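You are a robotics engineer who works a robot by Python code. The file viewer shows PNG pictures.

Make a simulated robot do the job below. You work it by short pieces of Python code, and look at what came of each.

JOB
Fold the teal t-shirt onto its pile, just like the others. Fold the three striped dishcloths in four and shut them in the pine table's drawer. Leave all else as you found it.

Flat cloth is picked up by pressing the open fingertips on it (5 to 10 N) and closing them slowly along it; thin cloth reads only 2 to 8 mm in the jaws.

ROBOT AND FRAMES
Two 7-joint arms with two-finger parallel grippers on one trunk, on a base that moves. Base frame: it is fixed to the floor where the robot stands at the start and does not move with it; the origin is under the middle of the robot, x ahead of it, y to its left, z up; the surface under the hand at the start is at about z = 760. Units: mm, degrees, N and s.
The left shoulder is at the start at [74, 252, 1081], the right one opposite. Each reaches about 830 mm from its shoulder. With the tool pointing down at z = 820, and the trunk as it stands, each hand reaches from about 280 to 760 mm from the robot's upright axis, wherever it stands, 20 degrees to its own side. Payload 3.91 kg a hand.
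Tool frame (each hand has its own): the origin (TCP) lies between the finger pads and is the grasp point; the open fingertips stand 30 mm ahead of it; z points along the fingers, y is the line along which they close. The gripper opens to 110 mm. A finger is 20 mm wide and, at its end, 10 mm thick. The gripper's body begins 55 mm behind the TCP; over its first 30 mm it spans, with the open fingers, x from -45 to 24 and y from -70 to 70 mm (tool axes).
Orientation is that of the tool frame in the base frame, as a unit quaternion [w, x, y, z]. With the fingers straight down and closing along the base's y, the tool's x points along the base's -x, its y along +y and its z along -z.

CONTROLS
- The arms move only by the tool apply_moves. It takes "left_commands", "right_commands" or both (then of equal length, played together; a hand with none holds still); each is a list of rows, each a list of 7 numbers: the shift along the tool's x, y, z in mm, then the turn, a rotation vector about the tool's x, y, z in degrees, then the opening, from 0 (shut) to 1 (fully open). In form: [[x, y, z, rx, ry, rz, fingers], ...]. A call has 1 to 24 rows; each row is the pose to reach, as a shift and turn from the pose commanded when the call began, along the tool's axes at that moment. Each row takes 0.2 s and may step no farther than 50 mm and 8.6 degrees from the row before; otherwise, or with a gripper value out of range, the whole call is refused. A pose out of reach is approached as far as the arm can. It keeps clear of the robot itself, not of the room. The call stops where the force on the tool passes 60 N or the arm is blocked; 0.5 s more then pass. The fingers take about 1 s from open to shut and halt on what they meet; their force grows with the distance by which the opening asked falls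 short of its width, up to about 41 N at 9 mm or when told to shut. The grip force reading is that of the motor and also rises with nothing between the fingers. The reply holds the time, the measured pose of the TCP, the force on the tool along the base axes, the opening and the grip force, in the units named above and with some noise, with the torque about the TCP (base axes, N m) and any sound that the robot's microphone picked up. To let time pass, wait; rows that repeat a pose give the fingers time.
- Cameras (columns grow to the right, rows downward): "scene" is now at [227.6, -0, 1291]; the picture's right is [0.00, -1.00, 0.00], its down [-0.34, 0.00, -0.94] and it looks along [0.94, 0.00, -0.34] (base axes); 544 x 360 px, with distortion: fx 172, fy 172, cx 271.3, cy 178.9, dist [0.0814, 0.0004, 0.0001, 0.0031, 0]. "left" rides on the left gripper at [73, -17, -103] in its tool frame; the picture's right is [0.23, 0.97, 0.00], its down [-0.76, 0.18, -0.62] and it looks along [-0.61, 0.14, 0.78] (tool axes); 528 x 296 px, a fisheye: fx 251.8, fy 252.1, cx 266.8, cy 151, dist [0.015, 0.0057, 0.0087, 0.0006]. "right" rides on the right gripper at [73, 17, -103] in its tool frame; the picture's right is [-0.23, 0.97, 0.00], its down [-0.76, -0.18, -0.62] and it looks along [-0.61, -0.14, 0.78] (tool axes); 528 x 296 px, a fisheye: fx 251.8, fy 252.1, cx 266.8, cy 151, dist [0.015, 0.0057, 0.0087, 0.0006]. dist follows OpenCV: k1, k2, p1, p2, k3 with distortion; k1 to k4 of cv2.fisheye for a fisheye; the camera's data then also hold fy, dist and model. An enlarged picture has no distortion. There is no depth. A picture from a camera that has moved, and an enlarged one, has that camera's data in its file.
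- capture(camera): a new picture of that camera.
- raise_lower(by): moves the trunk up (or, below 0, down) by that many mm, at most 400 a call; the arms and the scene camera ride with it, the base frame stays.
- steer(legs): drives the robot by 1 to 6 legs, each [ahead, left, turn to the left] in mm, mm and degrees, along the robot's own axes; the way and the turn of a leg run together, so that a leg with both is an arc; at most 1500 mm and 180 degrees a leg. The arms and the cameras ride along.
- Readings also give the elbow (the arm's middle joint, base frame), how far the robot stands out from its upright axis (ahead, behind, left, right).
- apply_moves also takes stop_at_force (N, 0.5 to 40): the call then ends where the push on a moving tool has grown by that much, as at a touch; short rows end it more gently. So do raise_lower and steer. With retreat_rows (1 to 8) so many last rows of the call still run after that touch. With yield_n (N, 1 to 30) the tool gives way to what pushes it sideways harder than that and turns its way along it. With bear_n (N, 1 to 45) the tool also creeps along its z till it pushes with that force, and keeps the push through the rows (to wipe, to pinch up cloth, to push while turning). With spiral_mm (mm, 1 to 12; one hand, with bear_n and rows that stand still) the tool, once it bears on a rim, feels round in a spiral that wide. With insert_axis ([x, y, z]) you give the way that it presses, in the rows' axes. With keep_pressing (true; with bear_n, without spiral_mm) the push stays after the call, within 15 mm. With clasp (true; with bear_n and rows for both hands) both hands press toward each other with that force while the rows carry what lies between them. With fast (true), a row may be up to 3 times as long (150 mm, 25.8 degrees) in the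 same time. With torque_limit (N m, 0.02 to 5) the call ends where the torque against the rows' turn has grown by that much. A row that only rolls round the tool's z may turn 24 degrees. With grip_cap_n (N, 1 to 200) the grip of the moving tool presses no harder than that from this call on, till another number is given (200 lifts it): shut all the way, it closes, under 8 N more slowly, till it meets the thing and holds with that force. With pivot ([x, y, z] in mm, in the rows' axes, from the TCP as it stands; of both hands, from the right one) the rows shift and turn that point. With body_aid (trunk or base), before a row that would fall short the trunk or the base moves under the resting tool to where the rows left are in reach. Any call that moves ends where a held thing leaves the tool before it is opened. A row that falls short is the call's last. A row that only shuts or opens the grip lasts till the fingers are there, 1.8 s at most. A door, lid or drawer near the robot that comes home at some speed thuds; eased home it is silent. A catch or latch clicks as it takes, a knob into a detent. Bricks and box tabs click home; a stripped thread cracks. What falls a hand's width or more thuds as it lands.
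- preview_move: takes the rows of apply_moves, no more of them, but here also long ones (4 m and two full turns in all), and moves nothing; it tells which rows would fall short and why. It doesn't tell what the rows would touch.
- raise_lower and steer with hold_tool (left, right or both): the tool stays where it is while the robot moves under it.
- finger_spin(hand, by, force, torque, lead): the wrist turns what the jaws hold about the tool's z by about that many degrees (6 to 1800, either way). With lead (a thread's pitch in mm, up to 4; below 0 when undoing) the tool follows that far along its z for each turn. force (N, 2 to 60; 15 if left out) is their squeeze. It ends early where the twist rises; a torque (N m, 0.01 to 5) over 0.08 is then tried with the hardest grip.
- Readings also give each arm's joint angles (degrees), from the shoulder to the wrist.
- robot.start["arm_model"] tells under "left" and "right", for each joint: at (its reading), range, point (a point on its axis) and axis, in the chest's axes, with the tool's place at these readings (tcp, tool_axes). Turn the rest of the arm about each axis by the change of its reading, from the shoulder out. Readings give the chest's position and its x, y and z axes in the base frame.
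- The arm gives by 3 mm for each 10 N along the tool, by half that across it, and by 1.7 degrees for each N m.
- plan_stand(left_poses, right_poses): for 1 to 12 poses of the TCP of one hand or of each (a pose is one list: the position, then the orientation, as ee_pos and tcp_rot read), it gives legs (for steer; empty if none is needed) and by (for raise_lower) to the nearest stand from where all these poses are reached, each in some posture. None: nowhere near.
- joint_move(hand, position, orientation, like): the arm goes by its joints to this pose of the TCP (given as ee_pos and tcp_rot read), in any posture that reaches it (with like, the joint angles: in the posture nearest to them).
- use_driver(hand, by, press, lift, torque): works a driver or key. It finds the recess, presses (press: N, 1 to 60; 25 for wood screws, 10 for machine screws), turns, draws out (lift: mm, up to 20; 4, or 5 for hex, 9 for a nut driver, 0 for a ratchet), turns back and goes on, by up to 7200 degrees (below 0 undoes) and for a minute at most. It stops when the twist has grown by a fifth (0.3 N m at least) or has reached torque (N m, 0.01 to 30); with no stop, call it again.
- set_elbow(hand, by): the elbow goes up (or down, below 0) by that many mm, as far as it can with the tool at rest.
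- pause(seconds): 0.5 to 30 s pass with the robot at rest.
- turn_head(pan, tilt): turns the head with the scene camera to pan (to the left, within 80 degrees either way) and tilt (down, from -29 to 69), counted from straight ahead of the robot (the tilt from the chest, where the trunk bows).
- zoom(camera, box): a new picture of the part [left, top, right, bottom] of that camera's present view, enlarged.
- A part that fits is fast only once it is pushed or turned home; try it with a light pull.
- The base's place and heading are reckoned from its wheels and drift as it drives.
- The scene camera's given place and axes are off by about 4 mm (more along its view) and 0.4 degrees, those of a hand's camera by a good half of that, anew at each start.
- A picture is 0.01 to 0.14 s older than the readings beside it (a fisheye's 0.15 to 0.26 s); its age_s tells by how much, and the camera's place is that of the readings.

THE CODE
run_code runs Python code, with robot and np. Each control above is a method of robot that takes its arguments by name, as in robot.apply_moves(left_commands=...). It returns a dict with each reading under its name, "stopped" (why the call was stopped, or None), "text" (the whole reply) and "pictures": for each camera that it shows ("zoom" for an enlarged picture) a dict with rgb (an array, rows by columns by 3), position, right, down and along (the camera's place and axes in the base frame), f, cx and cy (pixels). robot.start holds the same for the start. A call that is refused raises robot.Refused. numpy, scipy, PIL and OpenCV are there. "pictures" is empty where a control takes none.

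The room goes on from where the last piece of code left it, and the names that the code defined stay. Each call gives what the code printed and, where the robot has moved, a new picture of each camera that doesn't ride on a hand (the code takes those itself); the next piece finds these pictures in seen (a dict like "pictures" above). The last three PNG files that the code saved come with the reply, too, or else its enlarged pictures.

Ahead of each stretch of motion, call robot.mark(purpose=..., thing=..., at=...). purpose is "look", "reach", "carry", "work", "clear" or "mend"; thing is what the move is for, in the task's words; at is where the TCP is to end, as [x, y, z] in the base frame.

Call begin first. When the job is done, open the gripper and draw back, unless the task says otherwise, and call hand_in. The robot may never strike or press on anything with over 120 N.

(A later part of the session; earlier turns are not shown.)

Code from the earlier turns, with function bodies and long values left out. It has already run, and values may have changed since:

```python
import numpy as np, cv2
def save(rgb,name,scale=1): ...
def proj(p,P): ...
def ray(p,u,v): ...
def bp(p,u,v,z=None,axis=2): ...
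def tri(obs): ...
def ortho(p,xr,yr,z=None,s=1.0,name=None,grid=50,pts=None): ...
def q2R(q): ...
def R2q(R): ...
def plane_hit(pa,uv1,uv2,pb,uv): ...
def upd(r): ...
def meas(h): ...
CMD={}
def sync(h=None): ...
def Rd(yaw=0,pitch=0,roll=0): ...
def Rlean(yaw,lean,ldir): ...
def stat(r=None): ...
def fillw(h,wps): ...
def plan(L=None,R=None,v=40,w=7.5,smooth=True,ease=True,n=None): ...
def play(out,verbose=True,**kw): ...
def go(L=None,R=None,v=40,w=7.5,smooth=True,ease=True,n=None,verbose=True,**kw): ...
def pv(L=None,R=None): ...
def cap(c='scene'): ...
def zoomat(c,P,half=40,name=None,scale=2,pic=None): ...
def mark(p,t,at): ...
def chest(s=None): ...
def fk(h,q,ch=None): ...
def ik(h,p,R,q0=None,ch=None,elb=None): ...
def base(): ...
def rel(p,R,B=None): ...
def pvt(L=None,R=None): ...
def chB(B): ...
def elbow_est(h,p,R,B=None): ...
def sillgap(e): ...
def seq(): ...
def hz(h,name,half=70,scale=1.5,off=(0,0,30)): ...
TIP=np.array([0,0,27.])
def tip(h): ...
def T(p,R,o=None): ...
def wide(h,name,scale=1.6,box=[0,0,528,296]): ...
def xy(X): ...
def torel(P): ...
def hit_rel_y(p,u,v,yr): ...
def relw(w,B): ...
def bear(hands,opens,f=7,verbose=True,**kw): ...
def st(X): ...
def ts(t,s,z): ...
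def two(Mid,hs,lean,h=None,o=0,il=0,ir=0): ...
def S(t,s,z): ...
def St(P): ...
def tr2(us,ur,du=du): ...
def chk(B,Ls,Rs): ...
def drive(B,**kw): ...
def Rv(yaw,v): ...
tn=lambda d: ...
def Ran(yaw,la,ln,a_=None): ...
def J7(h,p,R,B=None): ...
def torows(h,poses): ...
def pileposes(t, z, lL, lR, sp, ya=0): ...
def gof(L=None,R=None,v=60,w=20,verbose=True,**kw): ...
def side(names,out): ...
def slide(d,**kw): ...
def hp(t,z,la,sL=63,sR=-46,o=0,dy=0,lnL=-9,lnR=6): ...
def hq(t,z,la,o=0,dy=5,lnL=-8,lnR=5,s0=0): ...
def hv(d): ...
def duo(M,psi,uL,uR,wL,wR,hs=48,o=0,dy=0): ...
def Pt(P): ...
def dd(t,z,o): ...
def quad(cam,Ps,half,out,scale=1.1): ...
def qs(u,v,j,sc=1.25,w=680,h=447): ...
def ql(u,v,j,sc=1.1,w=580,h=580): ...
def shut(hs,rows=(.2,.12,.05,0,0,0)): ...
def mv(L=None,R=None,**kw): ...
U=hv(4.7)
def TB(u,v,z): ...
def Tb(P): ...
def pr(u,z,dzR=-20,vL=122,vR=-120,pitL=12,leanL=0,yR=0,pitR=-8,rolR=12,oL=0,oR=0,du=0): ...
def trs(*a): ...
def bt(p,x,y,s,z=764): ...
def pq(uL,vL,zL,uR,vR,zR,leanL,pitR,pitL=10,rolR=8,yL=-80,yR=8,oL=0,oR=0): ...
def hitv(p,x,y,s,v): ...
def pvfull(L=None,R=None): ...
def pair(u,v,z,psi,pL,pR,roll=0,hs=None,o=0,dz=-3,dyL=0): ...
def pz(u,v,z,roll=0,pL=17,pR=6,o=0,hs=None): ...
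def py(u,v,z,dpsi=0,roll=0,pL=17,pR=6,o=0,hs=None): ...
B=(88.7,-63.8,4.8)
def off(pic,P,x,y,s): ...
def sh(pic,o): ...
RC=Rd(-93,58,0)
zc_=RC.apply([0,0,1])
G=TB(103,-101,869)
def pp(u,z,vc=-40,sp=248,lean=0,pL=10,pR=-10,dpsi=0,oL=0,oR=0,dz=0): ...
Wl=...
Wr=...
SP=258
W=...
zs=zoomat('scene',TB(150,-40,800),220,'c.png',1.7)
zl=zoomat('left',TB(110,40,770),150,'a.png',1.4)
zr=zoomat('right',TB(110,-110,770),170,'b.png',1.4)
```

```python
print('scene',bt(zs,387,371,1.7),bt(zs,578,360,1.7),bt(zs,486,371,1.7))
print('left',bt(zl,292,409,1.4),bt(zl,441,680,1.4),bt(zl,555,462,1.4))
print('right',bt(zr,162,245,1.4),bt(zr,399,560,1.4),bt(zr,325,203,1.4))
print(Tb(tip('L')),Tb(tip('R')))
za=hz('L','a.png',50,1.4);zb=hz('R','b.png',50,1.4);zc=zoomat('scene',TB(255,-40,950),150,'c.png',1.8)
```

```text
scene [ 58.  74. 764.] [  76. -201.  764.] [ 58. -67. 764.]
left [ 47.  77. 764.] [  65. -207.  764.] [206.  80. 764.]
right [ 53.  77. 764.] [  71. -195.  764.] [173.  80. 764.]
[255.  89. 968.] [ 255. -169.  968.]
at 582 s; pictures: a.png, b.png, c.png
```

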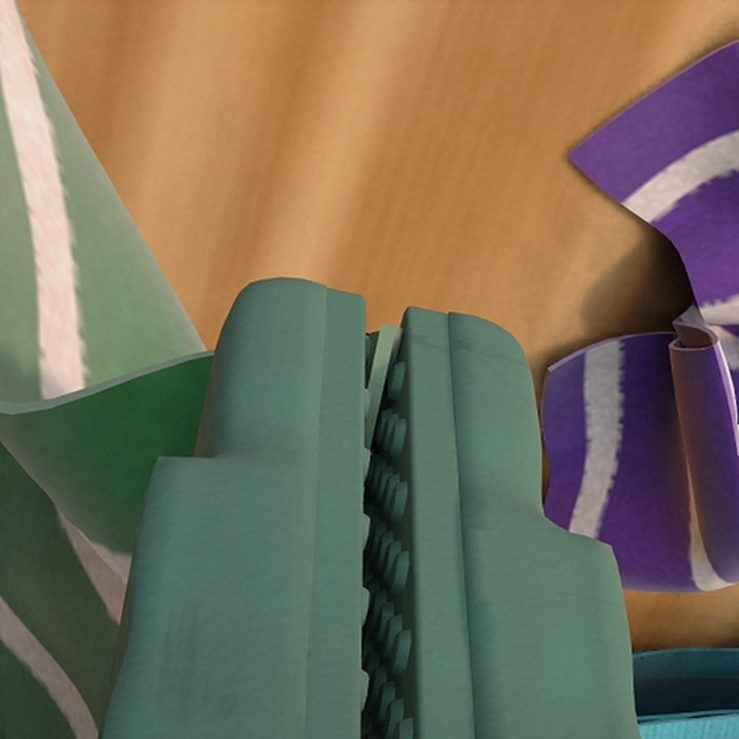

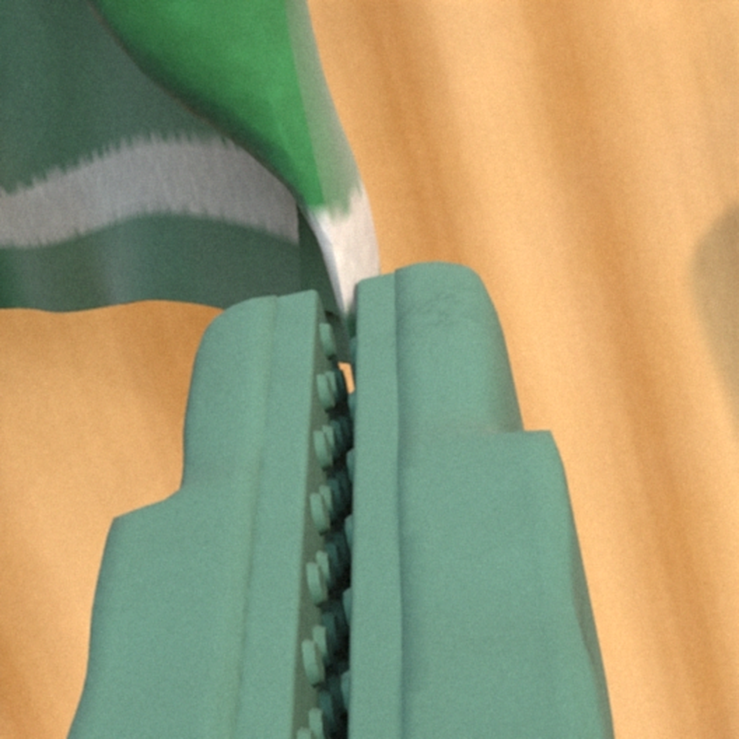

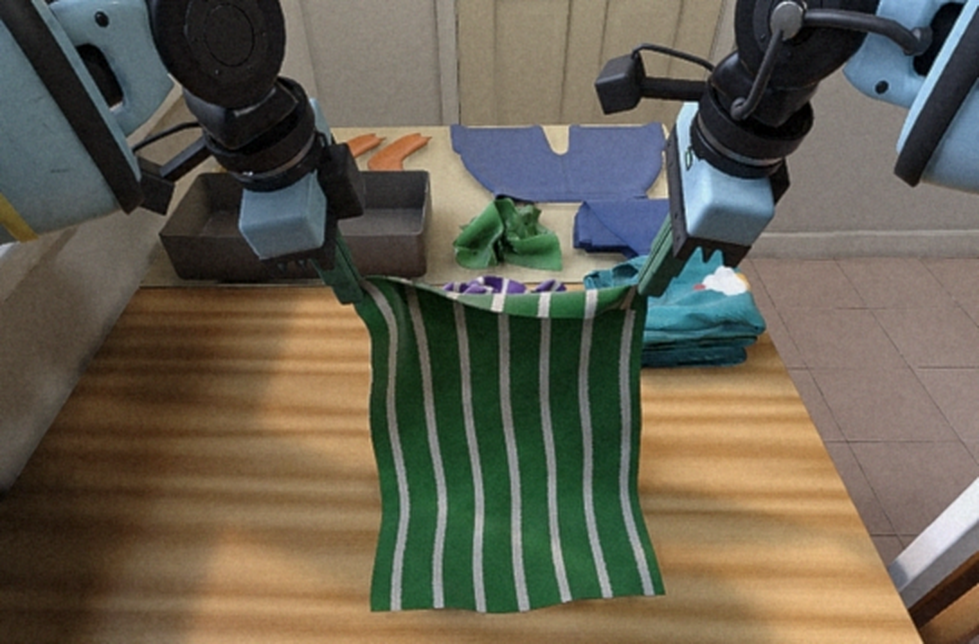

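```python
SP=268
def pg(u,z,lean,vc=-52,**k): return pp(u,z,vc=vc,sp=SP,lean=lean,pL=3,pR=-6,dpsi=3.8,**k)
W=[pg(278,958,19,vc=-44),pg(294,948,20,vc=-45)]
for w in W: chk(B,[w[0]],[w[1]])
mark('work','green striped dishcloth',W[-1][0][0])
r=mv(L=[w[0] for w in W],R=[w[1] for w in W],v=16,verbose=False)
zc=zoomat('scene',TB(220,-45,860),170,'b.png',1.6)
W=[pg(262,940,20,vc=-46),pg(212,918,21,vc=-49),pg(150,868,23,vc=-53),pg(104,812,26,vc=-56)]
for w in W: chk(B,[w[0]],[w[1]])
r=mv(L=[w[0] for w in W],R=[w[1] for w in W],v=24)
zs=zoomat('scene',TB(150,-55,790),180,'c.png',1.7)
zl=zoomat('left',TB(130,65,775),125,'a.png',1.4)
```

```text
(88.7, -63.8, 4.8) L d552 w(604,125) sg203 | R d562 w(624,-174)
(88.7, -63.8, 4.8) L d563 w(617,124) sg204 | R d573 w(636,-175)
(88.7, -63.8, 4.8) L d531 w(585,123) sg187 | R d540 w(604,-176)
(88.7, -63.8, 4.8) L d479 w(531,120) sg162 | R d485 w(551,-179)
(88.7, -63.8, 4.8) L d414 w(462,115) sg126 | R d416 w(482,-183)
(88.7, -63.8, 4.8) L d371 w(406,111) sg93 | R d368 w(425,-186)
L [566.1  84.9 836.8] z [ 0.44  0.02 -0.9 ] y [0.89 0.15 0.43] F [0.4, 0.2, 0.1] gap 1.8 41.4 elb [417.0, 377.9, 1063.8] J [116, 33, -101, 120, 54, -79, 6]
R [ 606.4 -183.8  836.9] z [ 0.42  0.16 -0.9 ] y [0.9  0.08 0.43] F [0.1, 0.7, 0.2] gap 1.8 37.7 elb [454.0, -503.0, 1086.0] J [121, 45, -106, 121, -123, 64, -6]
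t 587.1 base [89.1, -63.7, 4.8] out [540.0, 300.0, 480.0, 540.0] trunk [-354.0, 161.0] chest [143.8, -58.7, 1099.5] head [0.0, 51.9]
at 587 s; pictures: scene, b.png, c.png, a.png
```

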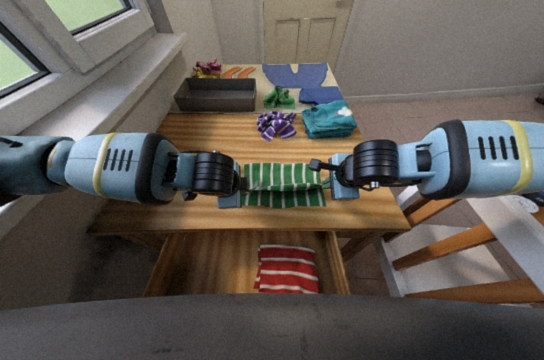

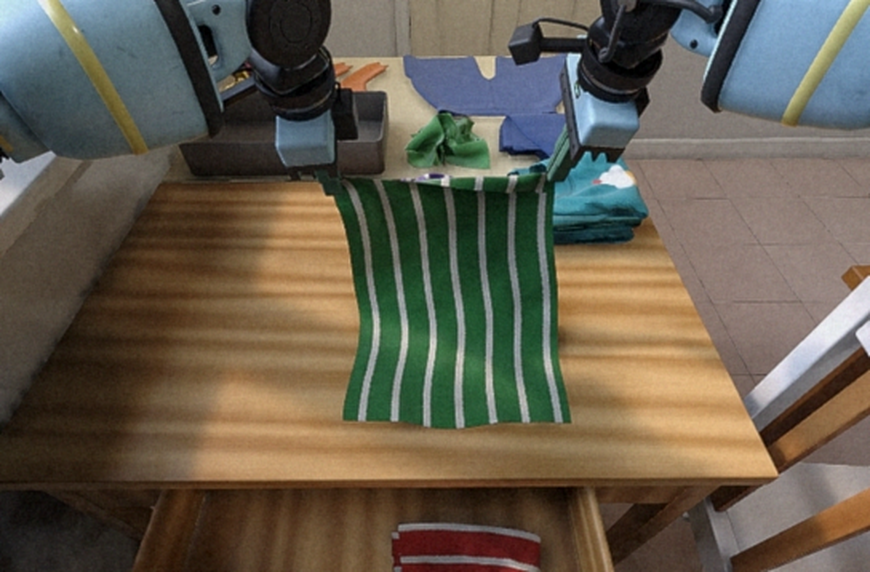

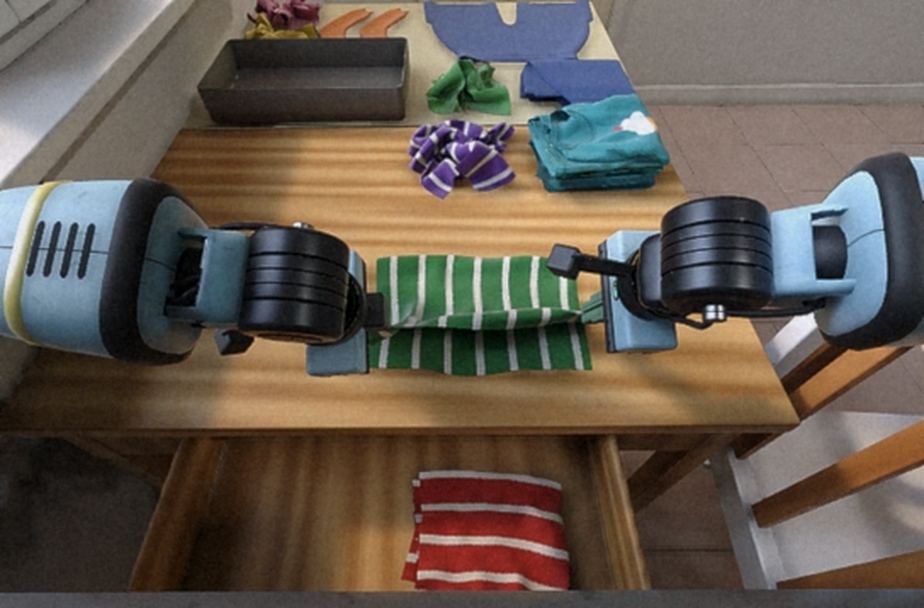

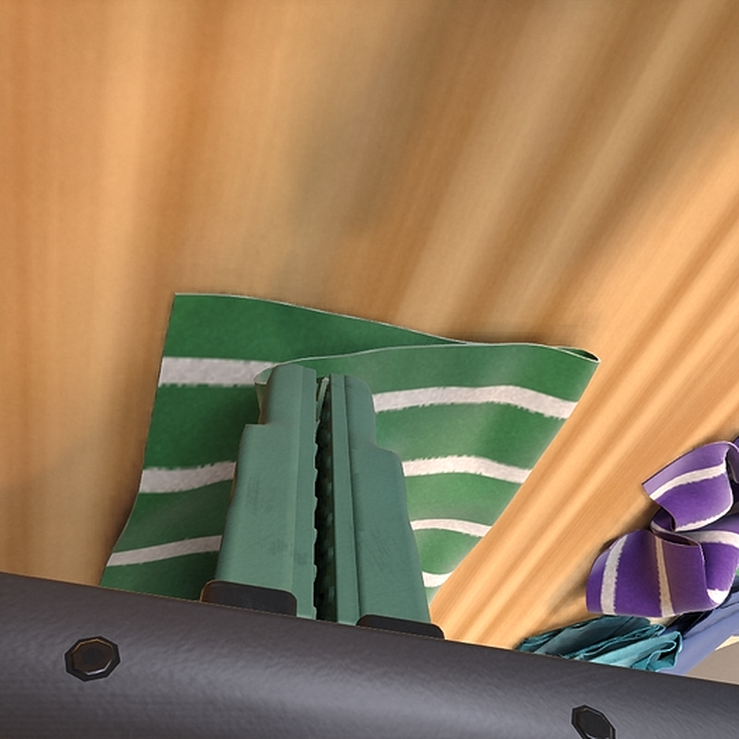

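```python
zr=zoomat('right',TB(130,-130,775),140,'b.png',1.6)
print('scene',bt(zs,368,369,1.7),bt(zs,592,370,1.7),bt(zs,478,375,1.7),'fold',bt(zs,377,257,1.7,768),bt(zs,478,257,1.7,768))
print('left',bt(zl,174,293,1.4),bt(zl,600,360,1.4,768),hitv(zl,255,378,1.4,82).round())
print(Tb(tip('L')),Tb(tip('R')))
zc=zoomat('scene',TB(130,-55,790),115,'c.png',1.9)
```

```text
scene [ 74.  68. 764.] [  72. -202.  764.] [ 66. -64. 764.] fold [254.  74. 768.] [254. -71. 768.]
left [ 70.  81. 764.] [262.  74. 768.] [ 78.  82. 806.]
[ 95.1  77.7 812. ] [ 112.9 -189.7  812. ]
at 587 s; pictures: b.png, c.png
```

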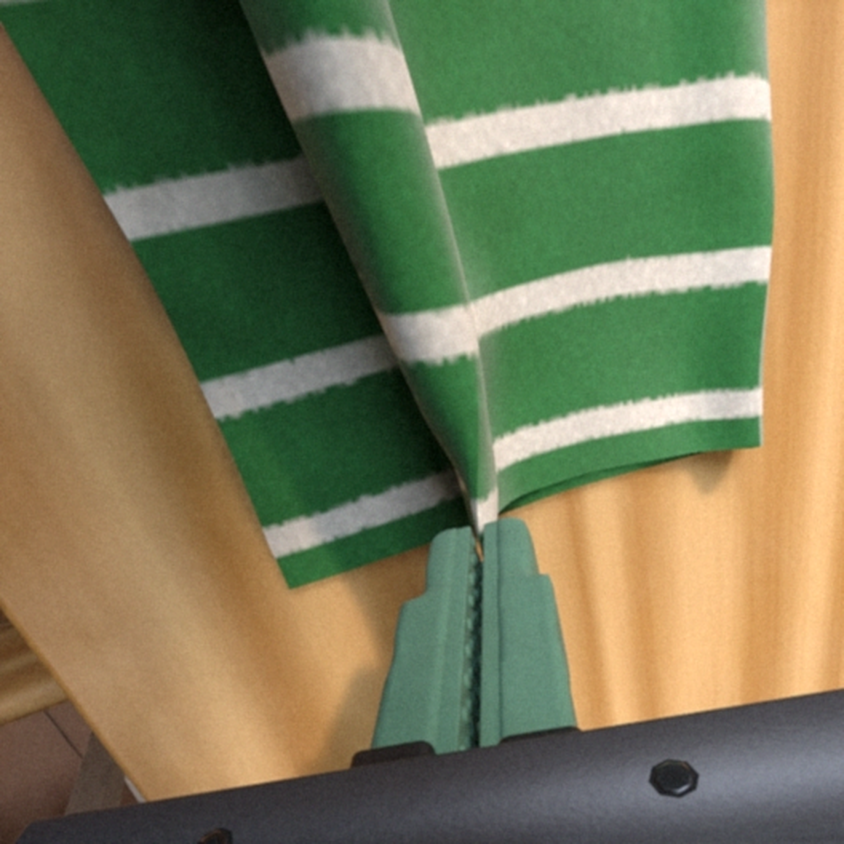

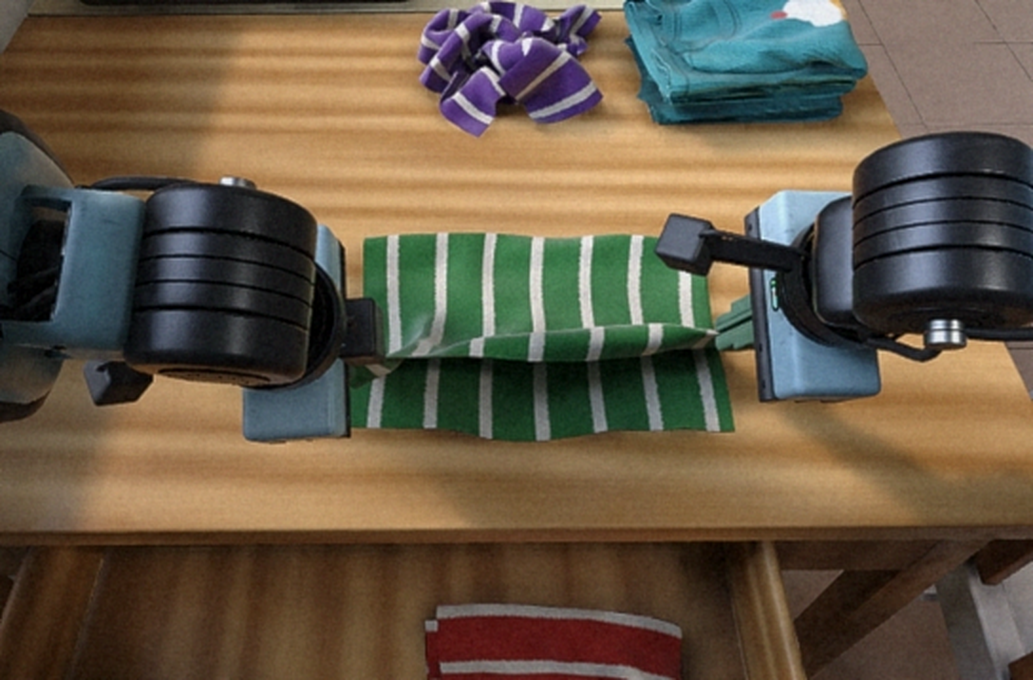

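```python
print('right',bt(zr,289,588,1.6),bt(zr,762,447,1.6,768),bt(zr,740,448,1.6,764))
for v in (-192,-196,-200):
    A=np.array([hitv(zr,x,y,1.6,v) for x,y in [(762,447),(700,453),(640,464),(580,480),(530,497),(498,515)]]);print(v,A[:,[0,2]].round().tolist(),np.linalg.norm(np.diff(A,axis=0),axis=1).sum().round())
for v in (72,76,80):
    A=np.array([hitv(zl,x,y,1.4,v) for x,y in [(600,360),(530,343),(460,344),(400,347),(340,354),(290,363),(255,378)]]);print(v,A[:,[0,2]].round().tolist(),np.linalg.norm(np.diff(A,axis=0),axis=1).sum().round())
```

```text
right [  65. -194.  764.] [ 245. -204.  768.] [ 238. -202.  764.]
-192 [[216.0, 797.0], [204.0, 782.0], [187.0, 772.0], [166.0, 767.0], [148.0, 766.0], [133.0, 772.0]] 95.0
-196 [[226.0, 787.0], [213.0, 772.0], [195.0, 761.0], [173.0, 755.0], [153.0, 754.0], [137.0, 760.0]] 101.0
-200 [[236.0, 777.0], [222.0, 761.0], [203.0, 749.0], [180.0, 743.0], [158.0, 742.0], [142.0, 749.0]] 108.0
72 [[267.0, 765.0], [230.0, 755.0], [184.0, 761.0], [151.0, 767.0], [122.0, 775.0], [101.0, 782.0], [87.0, 791.0]] 187.0
76 [[255.0, 772.0], [219.0, 763.0], [176.0, 769.0], [145.0, 774.0], [117.0, 782.0], [97.0, 788.0], [83.0, 797.0]] 178.0
80 [[242.0, 780.0], [209.0, 771.0], [168.0, 777.0], [138.0, 782.0], [112.0, 789.0], [93.0, 795.0], [80.0, 803.0]] 169.0
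at 587 s; pictures: none, as the robot has not moved
```

```python
def pc(uL,vL,uR,vR,z,lean,oL=0,oR=0,dzR=-4): return T(TB(uL,vL,z),Rd(-84,3,lean),oL),T(TB(uR,vR,z+dzR),Rd(-85,-6,lean),oR)
W=[pc(90,77,95,-190,800,28),pc(86,77,82,-190,787,30)]
mark('work','green striped dishcloth',W[-1][0][0])
r=mv(L=[w[0] for w in W],R=[w[1] for w in W],v=12)
zc=zoomat('scene',TB(130,-55,780),115,'c.png',1.9)
zl=zoomat('left',TB(130,65,775),115,'a.png',1.4)
zr=zoomat('right',TB(110,-130,775),130,'b.png',1.5)
```

```text
L [555.2  83.8 810.6] z [ 0.5   0.01 -0.87] y [0.86 0.12 0.5 ] F [0.0, 0.3, 0.5] gap 1.8 41.6 elb [413.8, 380.1, 1045.2] J [113, 34, -104, 123, 44, -78, 9]
R [ 573.8 -186.   807.6] z [ 0.49  0.13 -0.86] y [0.87 0.03 0.5 ] F [0.2, 0.6, 0.2] gap 1.8 37.5 elb [450.8, -505.1, 1064.1] J [117, 45, -109, 127, -137, 68, 6]
t 588.7 base [89.1, -63.7, 4.8] out [500.0, 300.0, 480.0, 540.0] trunk [-354.0, 161.0] chest [143.8, -58.7, 1099.3] head [0.0, 51.9]
at 589 s; pictures: scene, c.png, a.png, b.png
```

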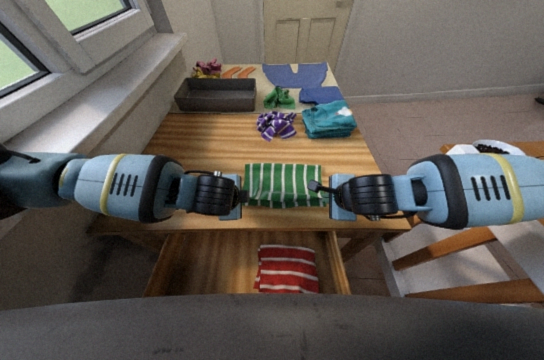

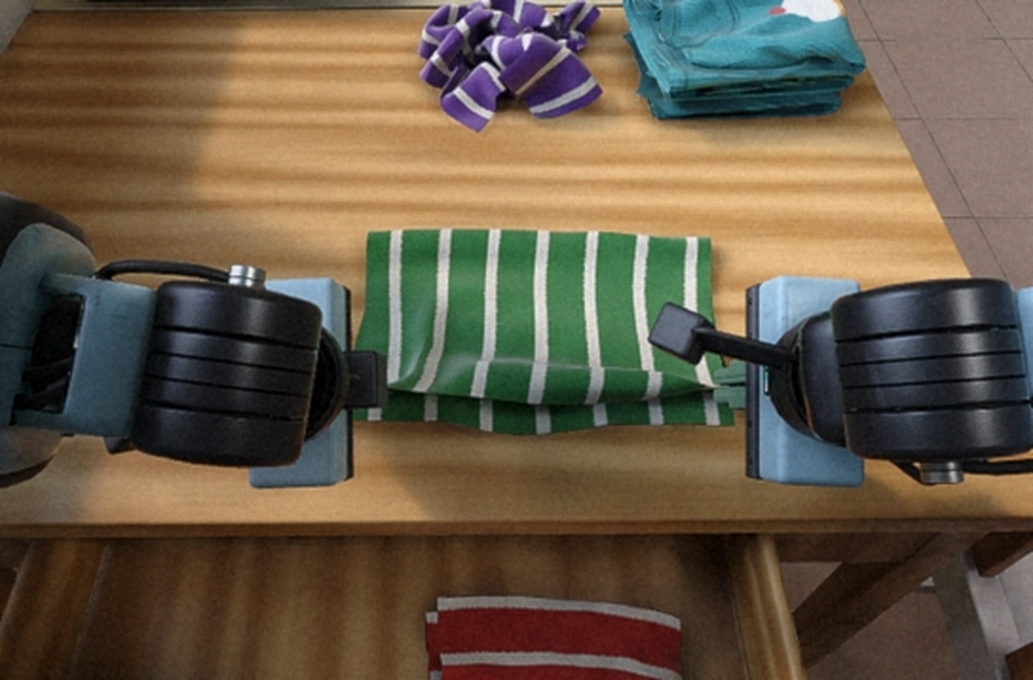

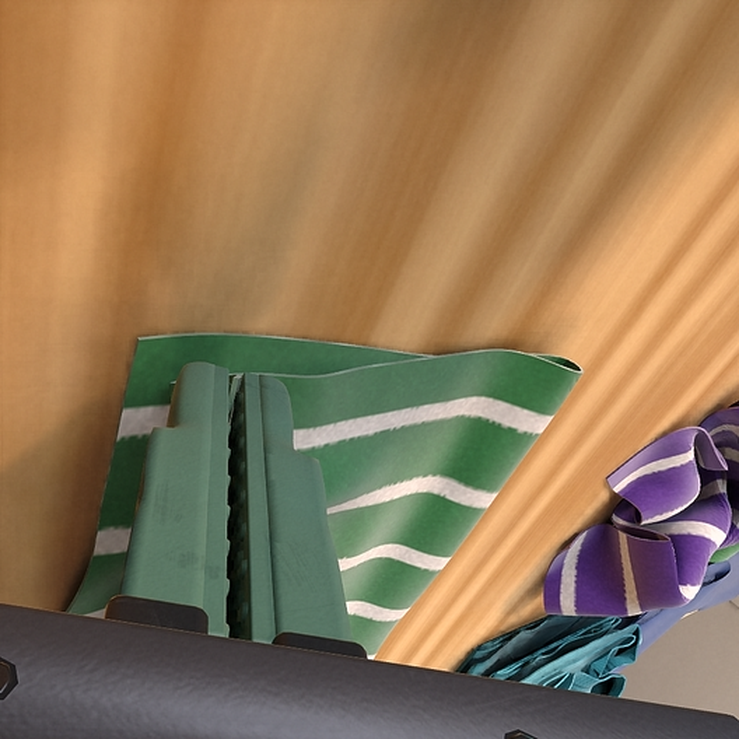

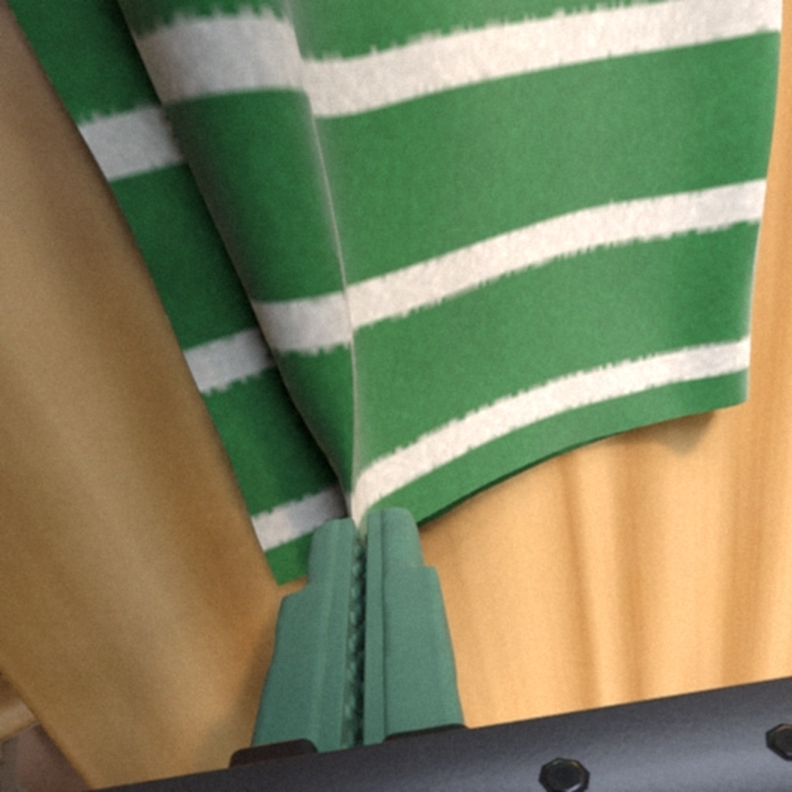

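```python
W=[pc(82,77,80,-190,786,30,.06,.06),pc(74,78,77,-190,786,30,.13,.13),pc(63,79,72,-190,789,29,.2,.2),pc(52,80,66,-190,799,27,.26,.26),pc(48,76,66,-188,822,22,.3,.3),pc(52,60,80,-175,850,14,.34,.34)]
for w in W[3:]: chk(B,[w[0]],[w[1]])
mark('clear','green striped dishcloth',W[-1][0][0])
r=play({'L':[w[0] for w in W],'R':[w[1] for w in W]})
zc=zoomat('scene',TB(140,-55,780),115,'c.png',1.9)
zl=zoomat('left',TB(130,20,770),140,'a.png',1.4)
zr=zoomat('right',TB(130,-110,770),150,'b.png',1.5)
```

```text
(88.7, -63.8, 4.8) L d332 w(360,118) sg80 | R d326 w(373,-181)
(88.7, -63.8, 4.8) L d337 w(373,115) sg97 | R d334 w(391,-180)
(88.7, -63.8, 4.8) L d368 w(406,100) sg124 | R d373 w(434,-167)
L [530.1  65.1 876.4] z [ 0.25 -0.03 -0.97] y [0.96 0.11 0.24] F [0.2, 0.3, 0.6] gap 36.9 0.0 elb [423.1, 371.9, 1086.0] J [120, 32, -95, 121, 72, -82, 2]
R [ 577.6 -171.3  872.6] z [ 0.23  0.12 -0.97] y [0.97 0.06 0.24] F [0.3, 0.3, -0.2] gap 37.8 0.0 elb [462.0, -490.0, 1109.2] J [126, 42, -102, 120, -103, 71, -9]
t 590.6 base [89.1, -63.8, 4.8] out [520.0, 300.0, 470.0, 530.0] trunk [-354.0, 161.0] chest [143.7, -58.7, 1099.5] head [0.0, 51.9]
at 591 s; pictures: scene, c.png, a.png, b.png
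```

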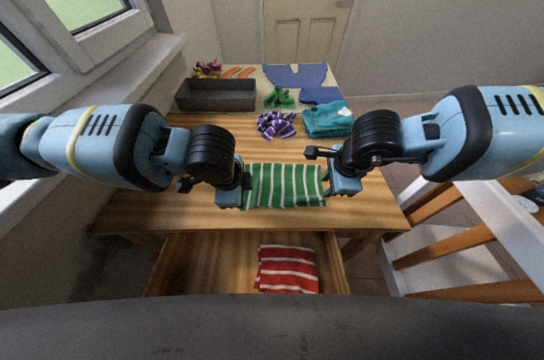

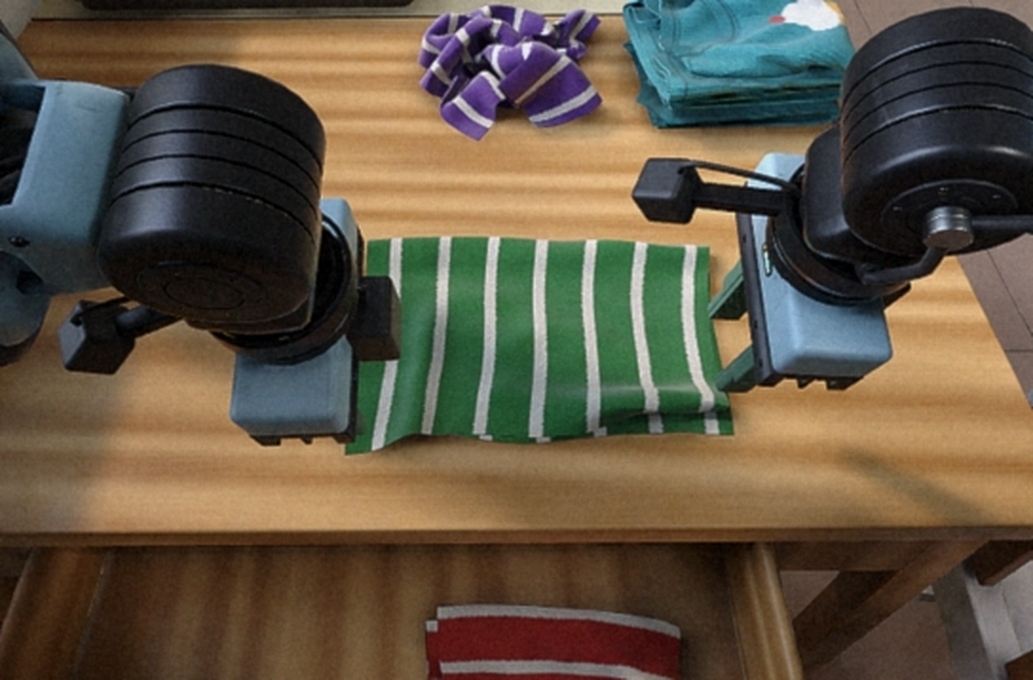

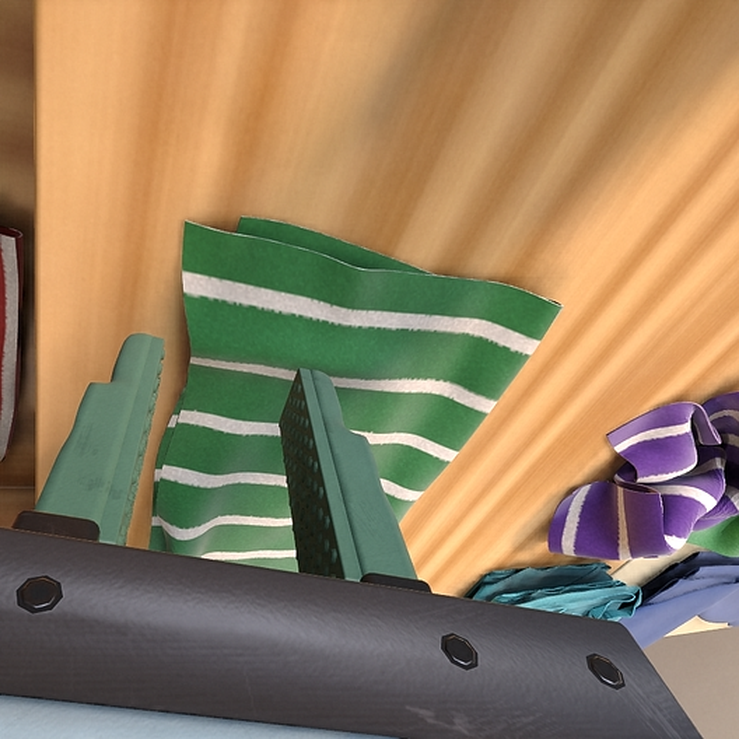

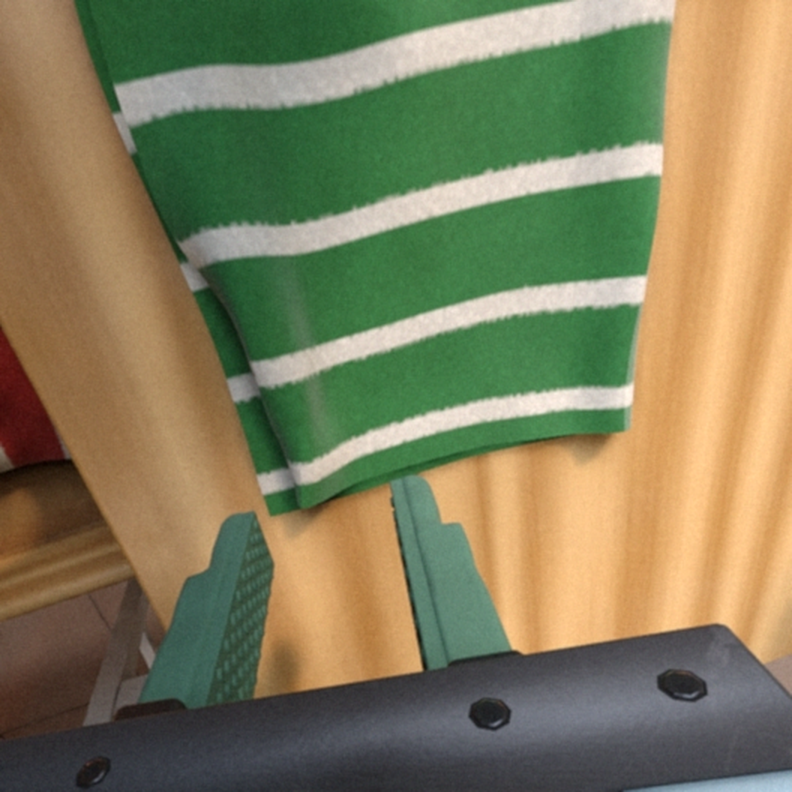

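```python
print('scene',bt(zc,345,453,1.9),bt(zc,734,434,1.9),bt(zc,541,441,1.9),'fold',bt(zc,368,240,1.9,768),bt(zc,541,240,1.9,768),bt(zc,709,247,1.9,768))
print('left',bt(zl,239,216,1.4),bt(zl,561,304,1.4,768),'right',bt(zr,270,515,1.5),bt(zr,629,430,1.5,768))
RN=Rd(5,15,0);RF=Rd(5,2,0)
Wl=[T(TB(54,25,856),Rd(-60,14,4),.38),T(TB(62,-25,845),Rd(-25,17,-3),.42),T(TB(70,-56,822),RN,.42)]
Wr=[T(TB(150,-155,858),Rd(-55,-2,8),.38),T(TB(210,-100,842),Rd(-22,2,3),.4),T(TB(226,-62,812),RF,.40)]
chk(B,Wl[-1:],Wr[-1:])
mark('reach','green striped dishcloth',Wr[-1][0])
r=mv(L=Wl,R=Wr,v=36)
zl=zoomat('left',TB(100,-60,765),170,'a.png',1.6);zr=zoomat('right',TB(215,-60,765),170,'b.png',1.6)
```

```text
scene [ 56.  69. 764.] [  71. -203.  764.] [ 65. -67. 764.] fold [253.  72. 768.] [253. -74. 768.] [ 246. -214.  768.]
left [ 70.  83. 764.] [257.  75. 768.] right [  63. -195.  764.] [ 238. -207.  768.]
(88.7, -63.8, 4.8) L d450 w(420,-26) sg205 | R d597 w(625,-33)
L [557.1 -50.9 848.1] z [ 0.26  0.02 -0.97] y [-0.09  1.    0.  ] F [0.5, 0.4, 0.1] gap 45.9 0.1 elb [463.9, 250.0, 1031.8] J [110, 10, -89, 102, 64, -91, 91]
R [718.8 -42.5 839.4] z [ 0.03 -0.   -1.  ] y [-0.09  1.   -0.  ] F [0.0, -0.5, 0.2] gap 43.8 0.1 elb [514.1, -274.0, 1076.0] J [119, 3, -100, 54, -86, 79, -130]
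t 594.0 base [89.1, -63.7, 4.8] out [680.0, 300.0, 330.0, 320.0] trunk [-354.0, 161.0] chest [143.7, -58.6, 1099.8] head [0.0, 51.9]
at 594 s; pictures: scene, a.png, b.png
```

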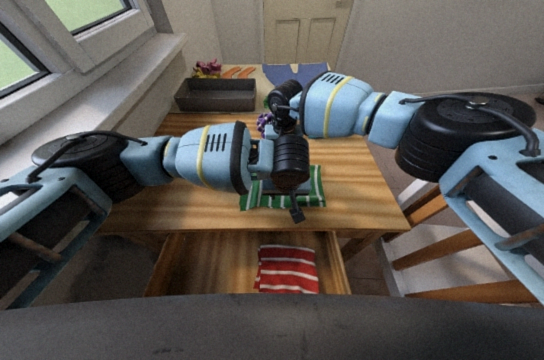

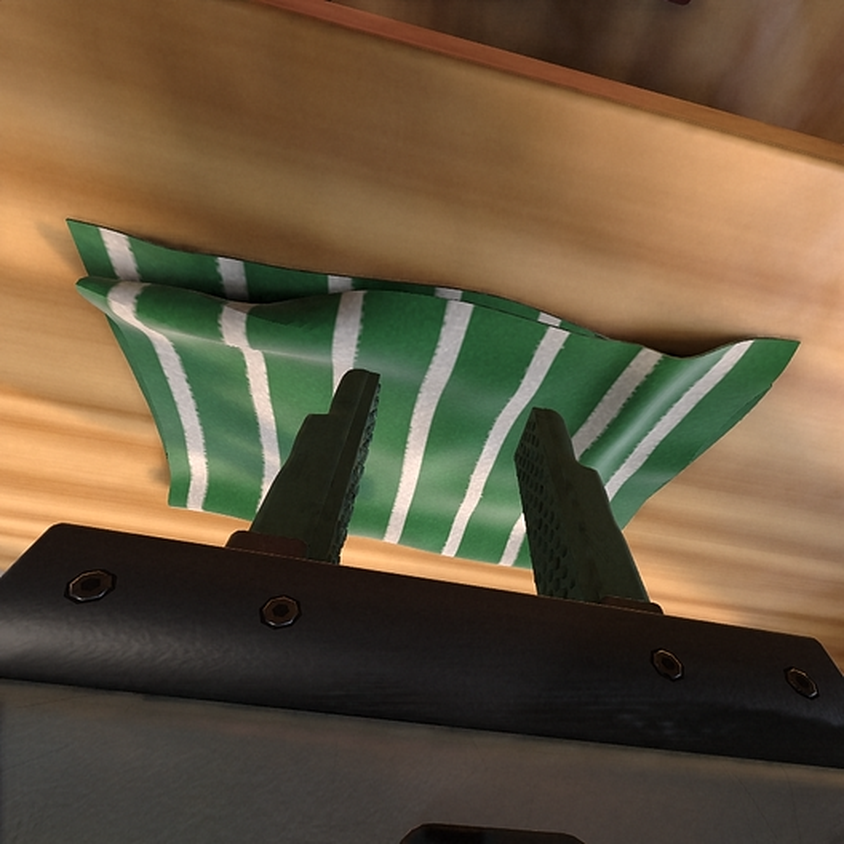

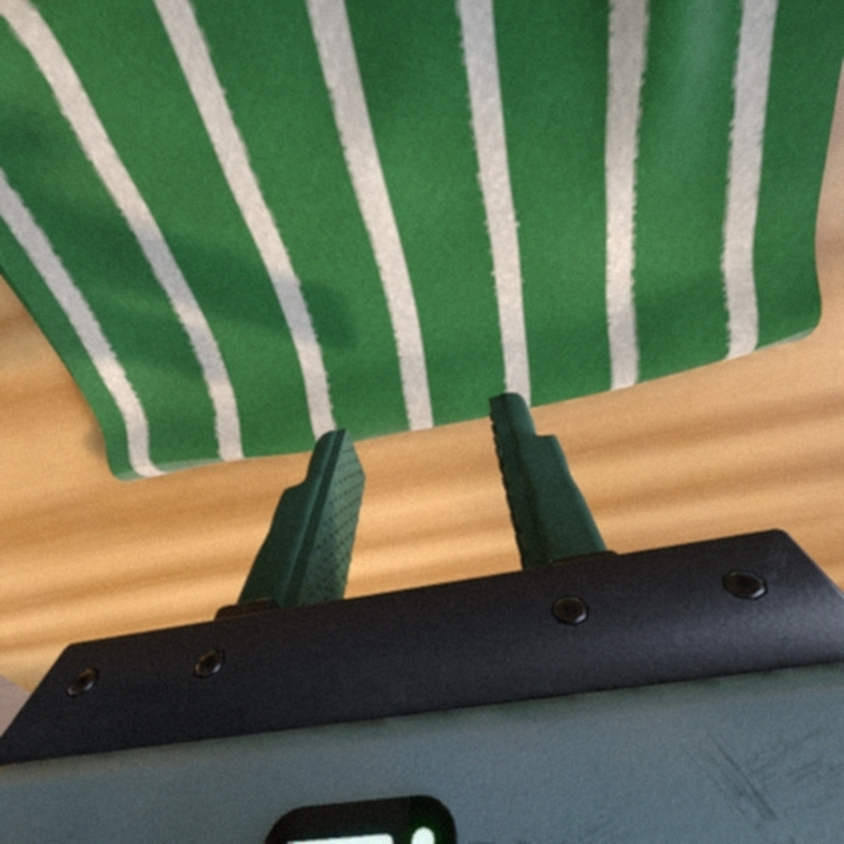

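```python
print('L near',bt(zl,66,219,1.6,765),bt(zl,800,341,1.6,766),'stripe',bt(zl,460,303,1.6,768),bt(zl,448,290,1.6,765))
print('R far',bt(zr,114,475,1.6,768),bt(zr,820,325,1.6,768),'stripe',bt(zr,422,428,1.6,768),bt(zr,422,428,1.6,772),bt(zr,392,260,1.6,770),bt(zr,326,5,1.6,768))
```

```text
L near [  70. -199.  765.] [ 46.  76. 766.] stripe [ 63. -58. 768.] [ 61. -64. 765.]
R far [ 238. -211.  768.] [235.  84. 768.] stripe [245. -68. 768.] [243. -67. 772.] [180. -63. 770.] [121. -64. 768.]
at 594 s; pictures: none, as the robot has not moved
```

```python
PF=TB(227,-62,770)
mark('reach','green striped dishcloth',T(PF,RF)[0])
r=mv(L=[T(TB(72,-58,795),RN,.42)],R=[T(PF,RF,.40)],v=16,verbose=False)
mark('work','green striped dishcloth',T(PF,RF)[0])
r=bear('R',[.40]*3+[.34,.28,.22,.16,.10,.04,0,0],7)
za=zoomat('right',TB(225,-62,765),120,'c.png',1.3)
tR=tip('R');RF=CMD['R'][1]
r=mv(R=[T(tR+[0,0,7]+3*U,RF,0),T(tR+[0,0,9]+15*U,RF,0)],v=8)
zl=zoomat('left',TB(75,-60,765),130,'a.png',1.6);zr=zoomat('right',TB(225,-62,765),150,'b.png',1.5)
```

```text
L [558.5 -52.2 821.4] z [ 0.26  0.02 -0.97] y [-0.08  1.    0.  ] F [0.0, 0.5, 0.4] gap 45.9 0.0 elb [463.0, 248.0, 1021.1] J [109, 9, -92, 100, 62, -88, 91]
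R [720.5 -42.9 792.6] z [ 0.04  0.01 -1.  ] y [-0.09  1.    0.  ] F [-0.4, -1.1, 6.4] gap 6.6 5.9 elb [511.0, -267.1, 1048.2] J [114, 2, -101, 50, -88, 75, -131]
t 603.5 base [89.1, -63.8, 4.8] out [680.0, 310.0, 330.0, 310.0] trunk [-354.0, 161.0] chest [143.3, -58.6, 1099.0] head [0.0, 51.9]
L [558.8 -52.1 821.4] z [ 0.26  0.02 -0.97] y [-0.08  1.    0.  ] F [-0.3, 0.4, 0.3] gap 45.9 0.1 elb [463.0, 248.0, 1021.1] J [109, 9, -92, 100, 62, -88, 91]
R [734.7 -42.  798.5] z [ 0.03  0.   -1.  ] y [-0.09  1.    0.  ] F [-0.6, -0.3, 1.9] gap 2.7 41.0 elb [509.3, -251.0, 1048.2] J [114, 0, -100, 44, -88, 77, -135]
t 604.6 base [89.1, -63.7, 4.8] out [700.0, 310.0, 330.0, 310.0] trunk [-354.0, 161.0] chest [143.6, -58.5, 1099.0] head [0.0, 51.9]
at 605 s; pictures: scene, c.png, a.png, b.png
```

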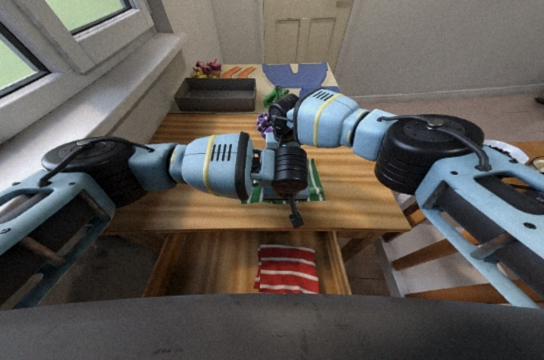

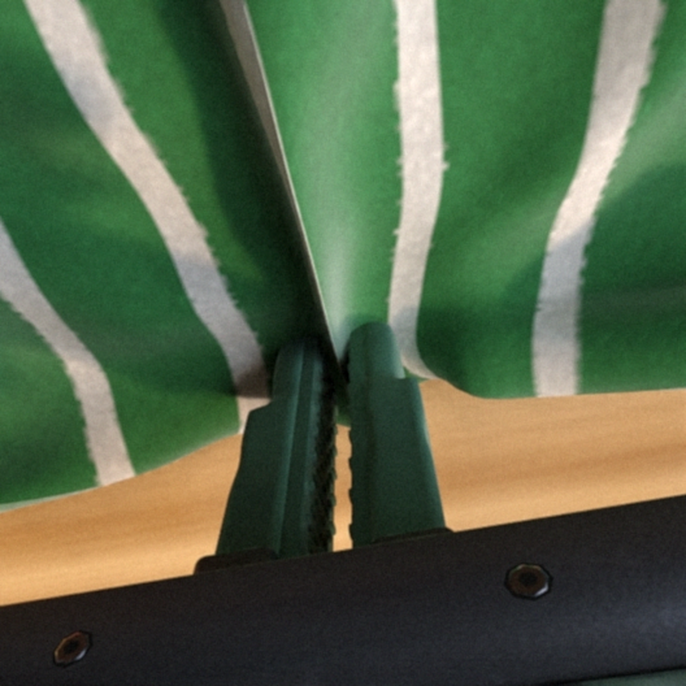

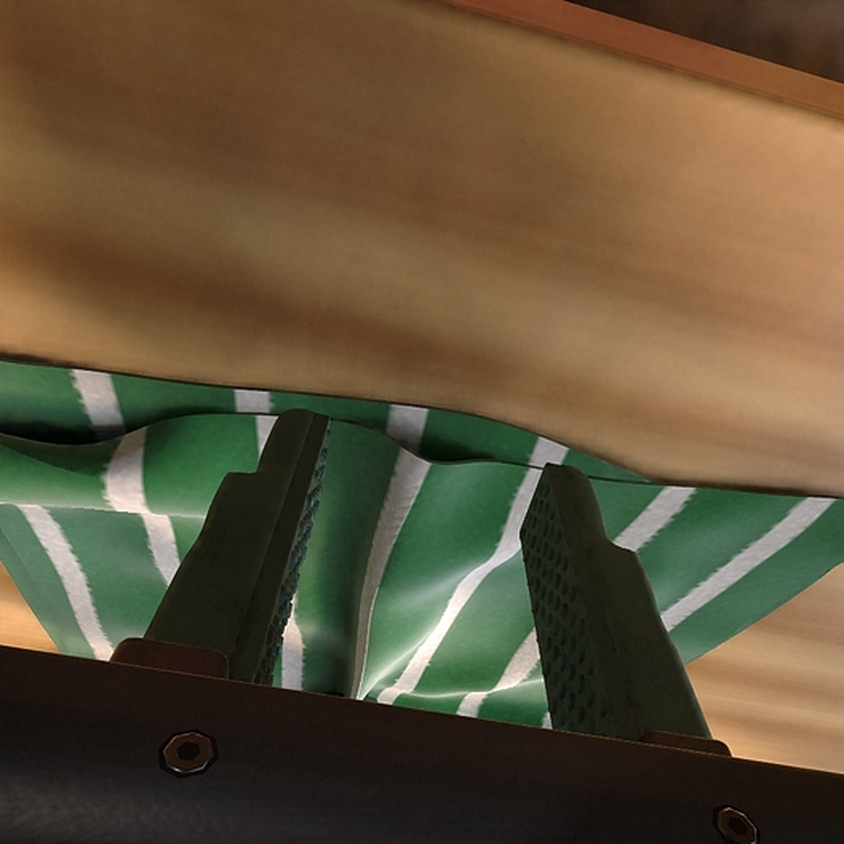

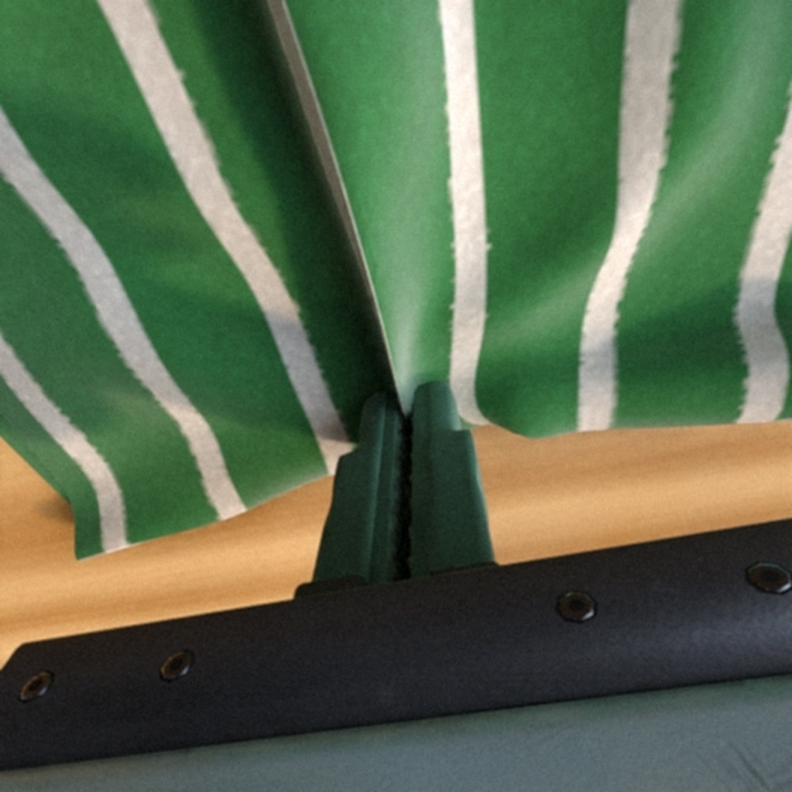

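```python
print('lower',[bt(zl,x,y,1.6,766)[:2].tolist() for x,y in [(95,370),(253,390),(330,394),(410,405),(480,416),(552,440),(620,467)]])
print('top',[bt(zl,x,y,1.6,769)[:2].tolist() for x,y in [(130,432),(265,415),(340,421),(400,445),(470,461),(535,466),(600,477)]])
print(Tb(tip('L')),Tb(tip('R')))
```

```text
lower [[88.0, -144.0], [83.0, -104.0], [79.0, -85.0], [77.0, -64.0], [76.0, -46.0], [78.0, -25.0], [82.0, -3.0]]
top [[104.0, -137.0], [88.0, -101.0], [85.0, -81.0], [88.0, -64.0], [89.0, -45.0], [86.0, -27.0], [85.0, -8.0]]
[ 72. -58. 795.] [241.2 -61.5 774.6]
at 605 s; pictures: none, as the robot has not moved
```

```python
RN=Rd(6,18,0);PN=TB(89.5,-58,775)
mark('work','green striped dishcloth',T(PN,RN)[0])
r=mv(L=[T(PN+[0,0,9]-2*U,RN,.38),T(PN,RN,.38)],v=10,verbose=False)
zl0=zoomat('left',TB(88,-58,768),70,'b.png',1.3)
r=bear('L',[.38]*3+[.32,.26,.20,.14,.08,.02,0,0,0],7)
print(Tb(tip('L')))
zl=zoomat('left',TB(88,-58,768),110,'a.png',1.6)
```

```text
L [578.1 -51.8 795.8] z [ 0.31  0.03 -0.95] y [-0.11  0.99 -0.01] F [-0.3, 0.2, 8.4] gap 3.0 36.0 elb [460.1, 245.0, 1007.1] J [106, 9, -94, 97, 57, -85, 91]
R [734.3 -42.  798.6] z [ 0.03  0.   -1.  ] y [-0.09  1.    0.  ] F [-0.5, -0.4, 2.3] gap 2.7 41.1 elb [509.3, -251.0, 1048.2] J [114, 0, -100, 44, -88, 76, -135]
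t 609.7 base [89.1, -63.8, 4.8] out [690.0, 310.0, 330.0, 310.0] trunk [-354.0, 161.0] chest [143.1, -58.7, 1098.9] head [0.0, 51.9]
[ 91.  -58.7 770.2]
at 610 s; pictures: scene, b.png, a.png
```

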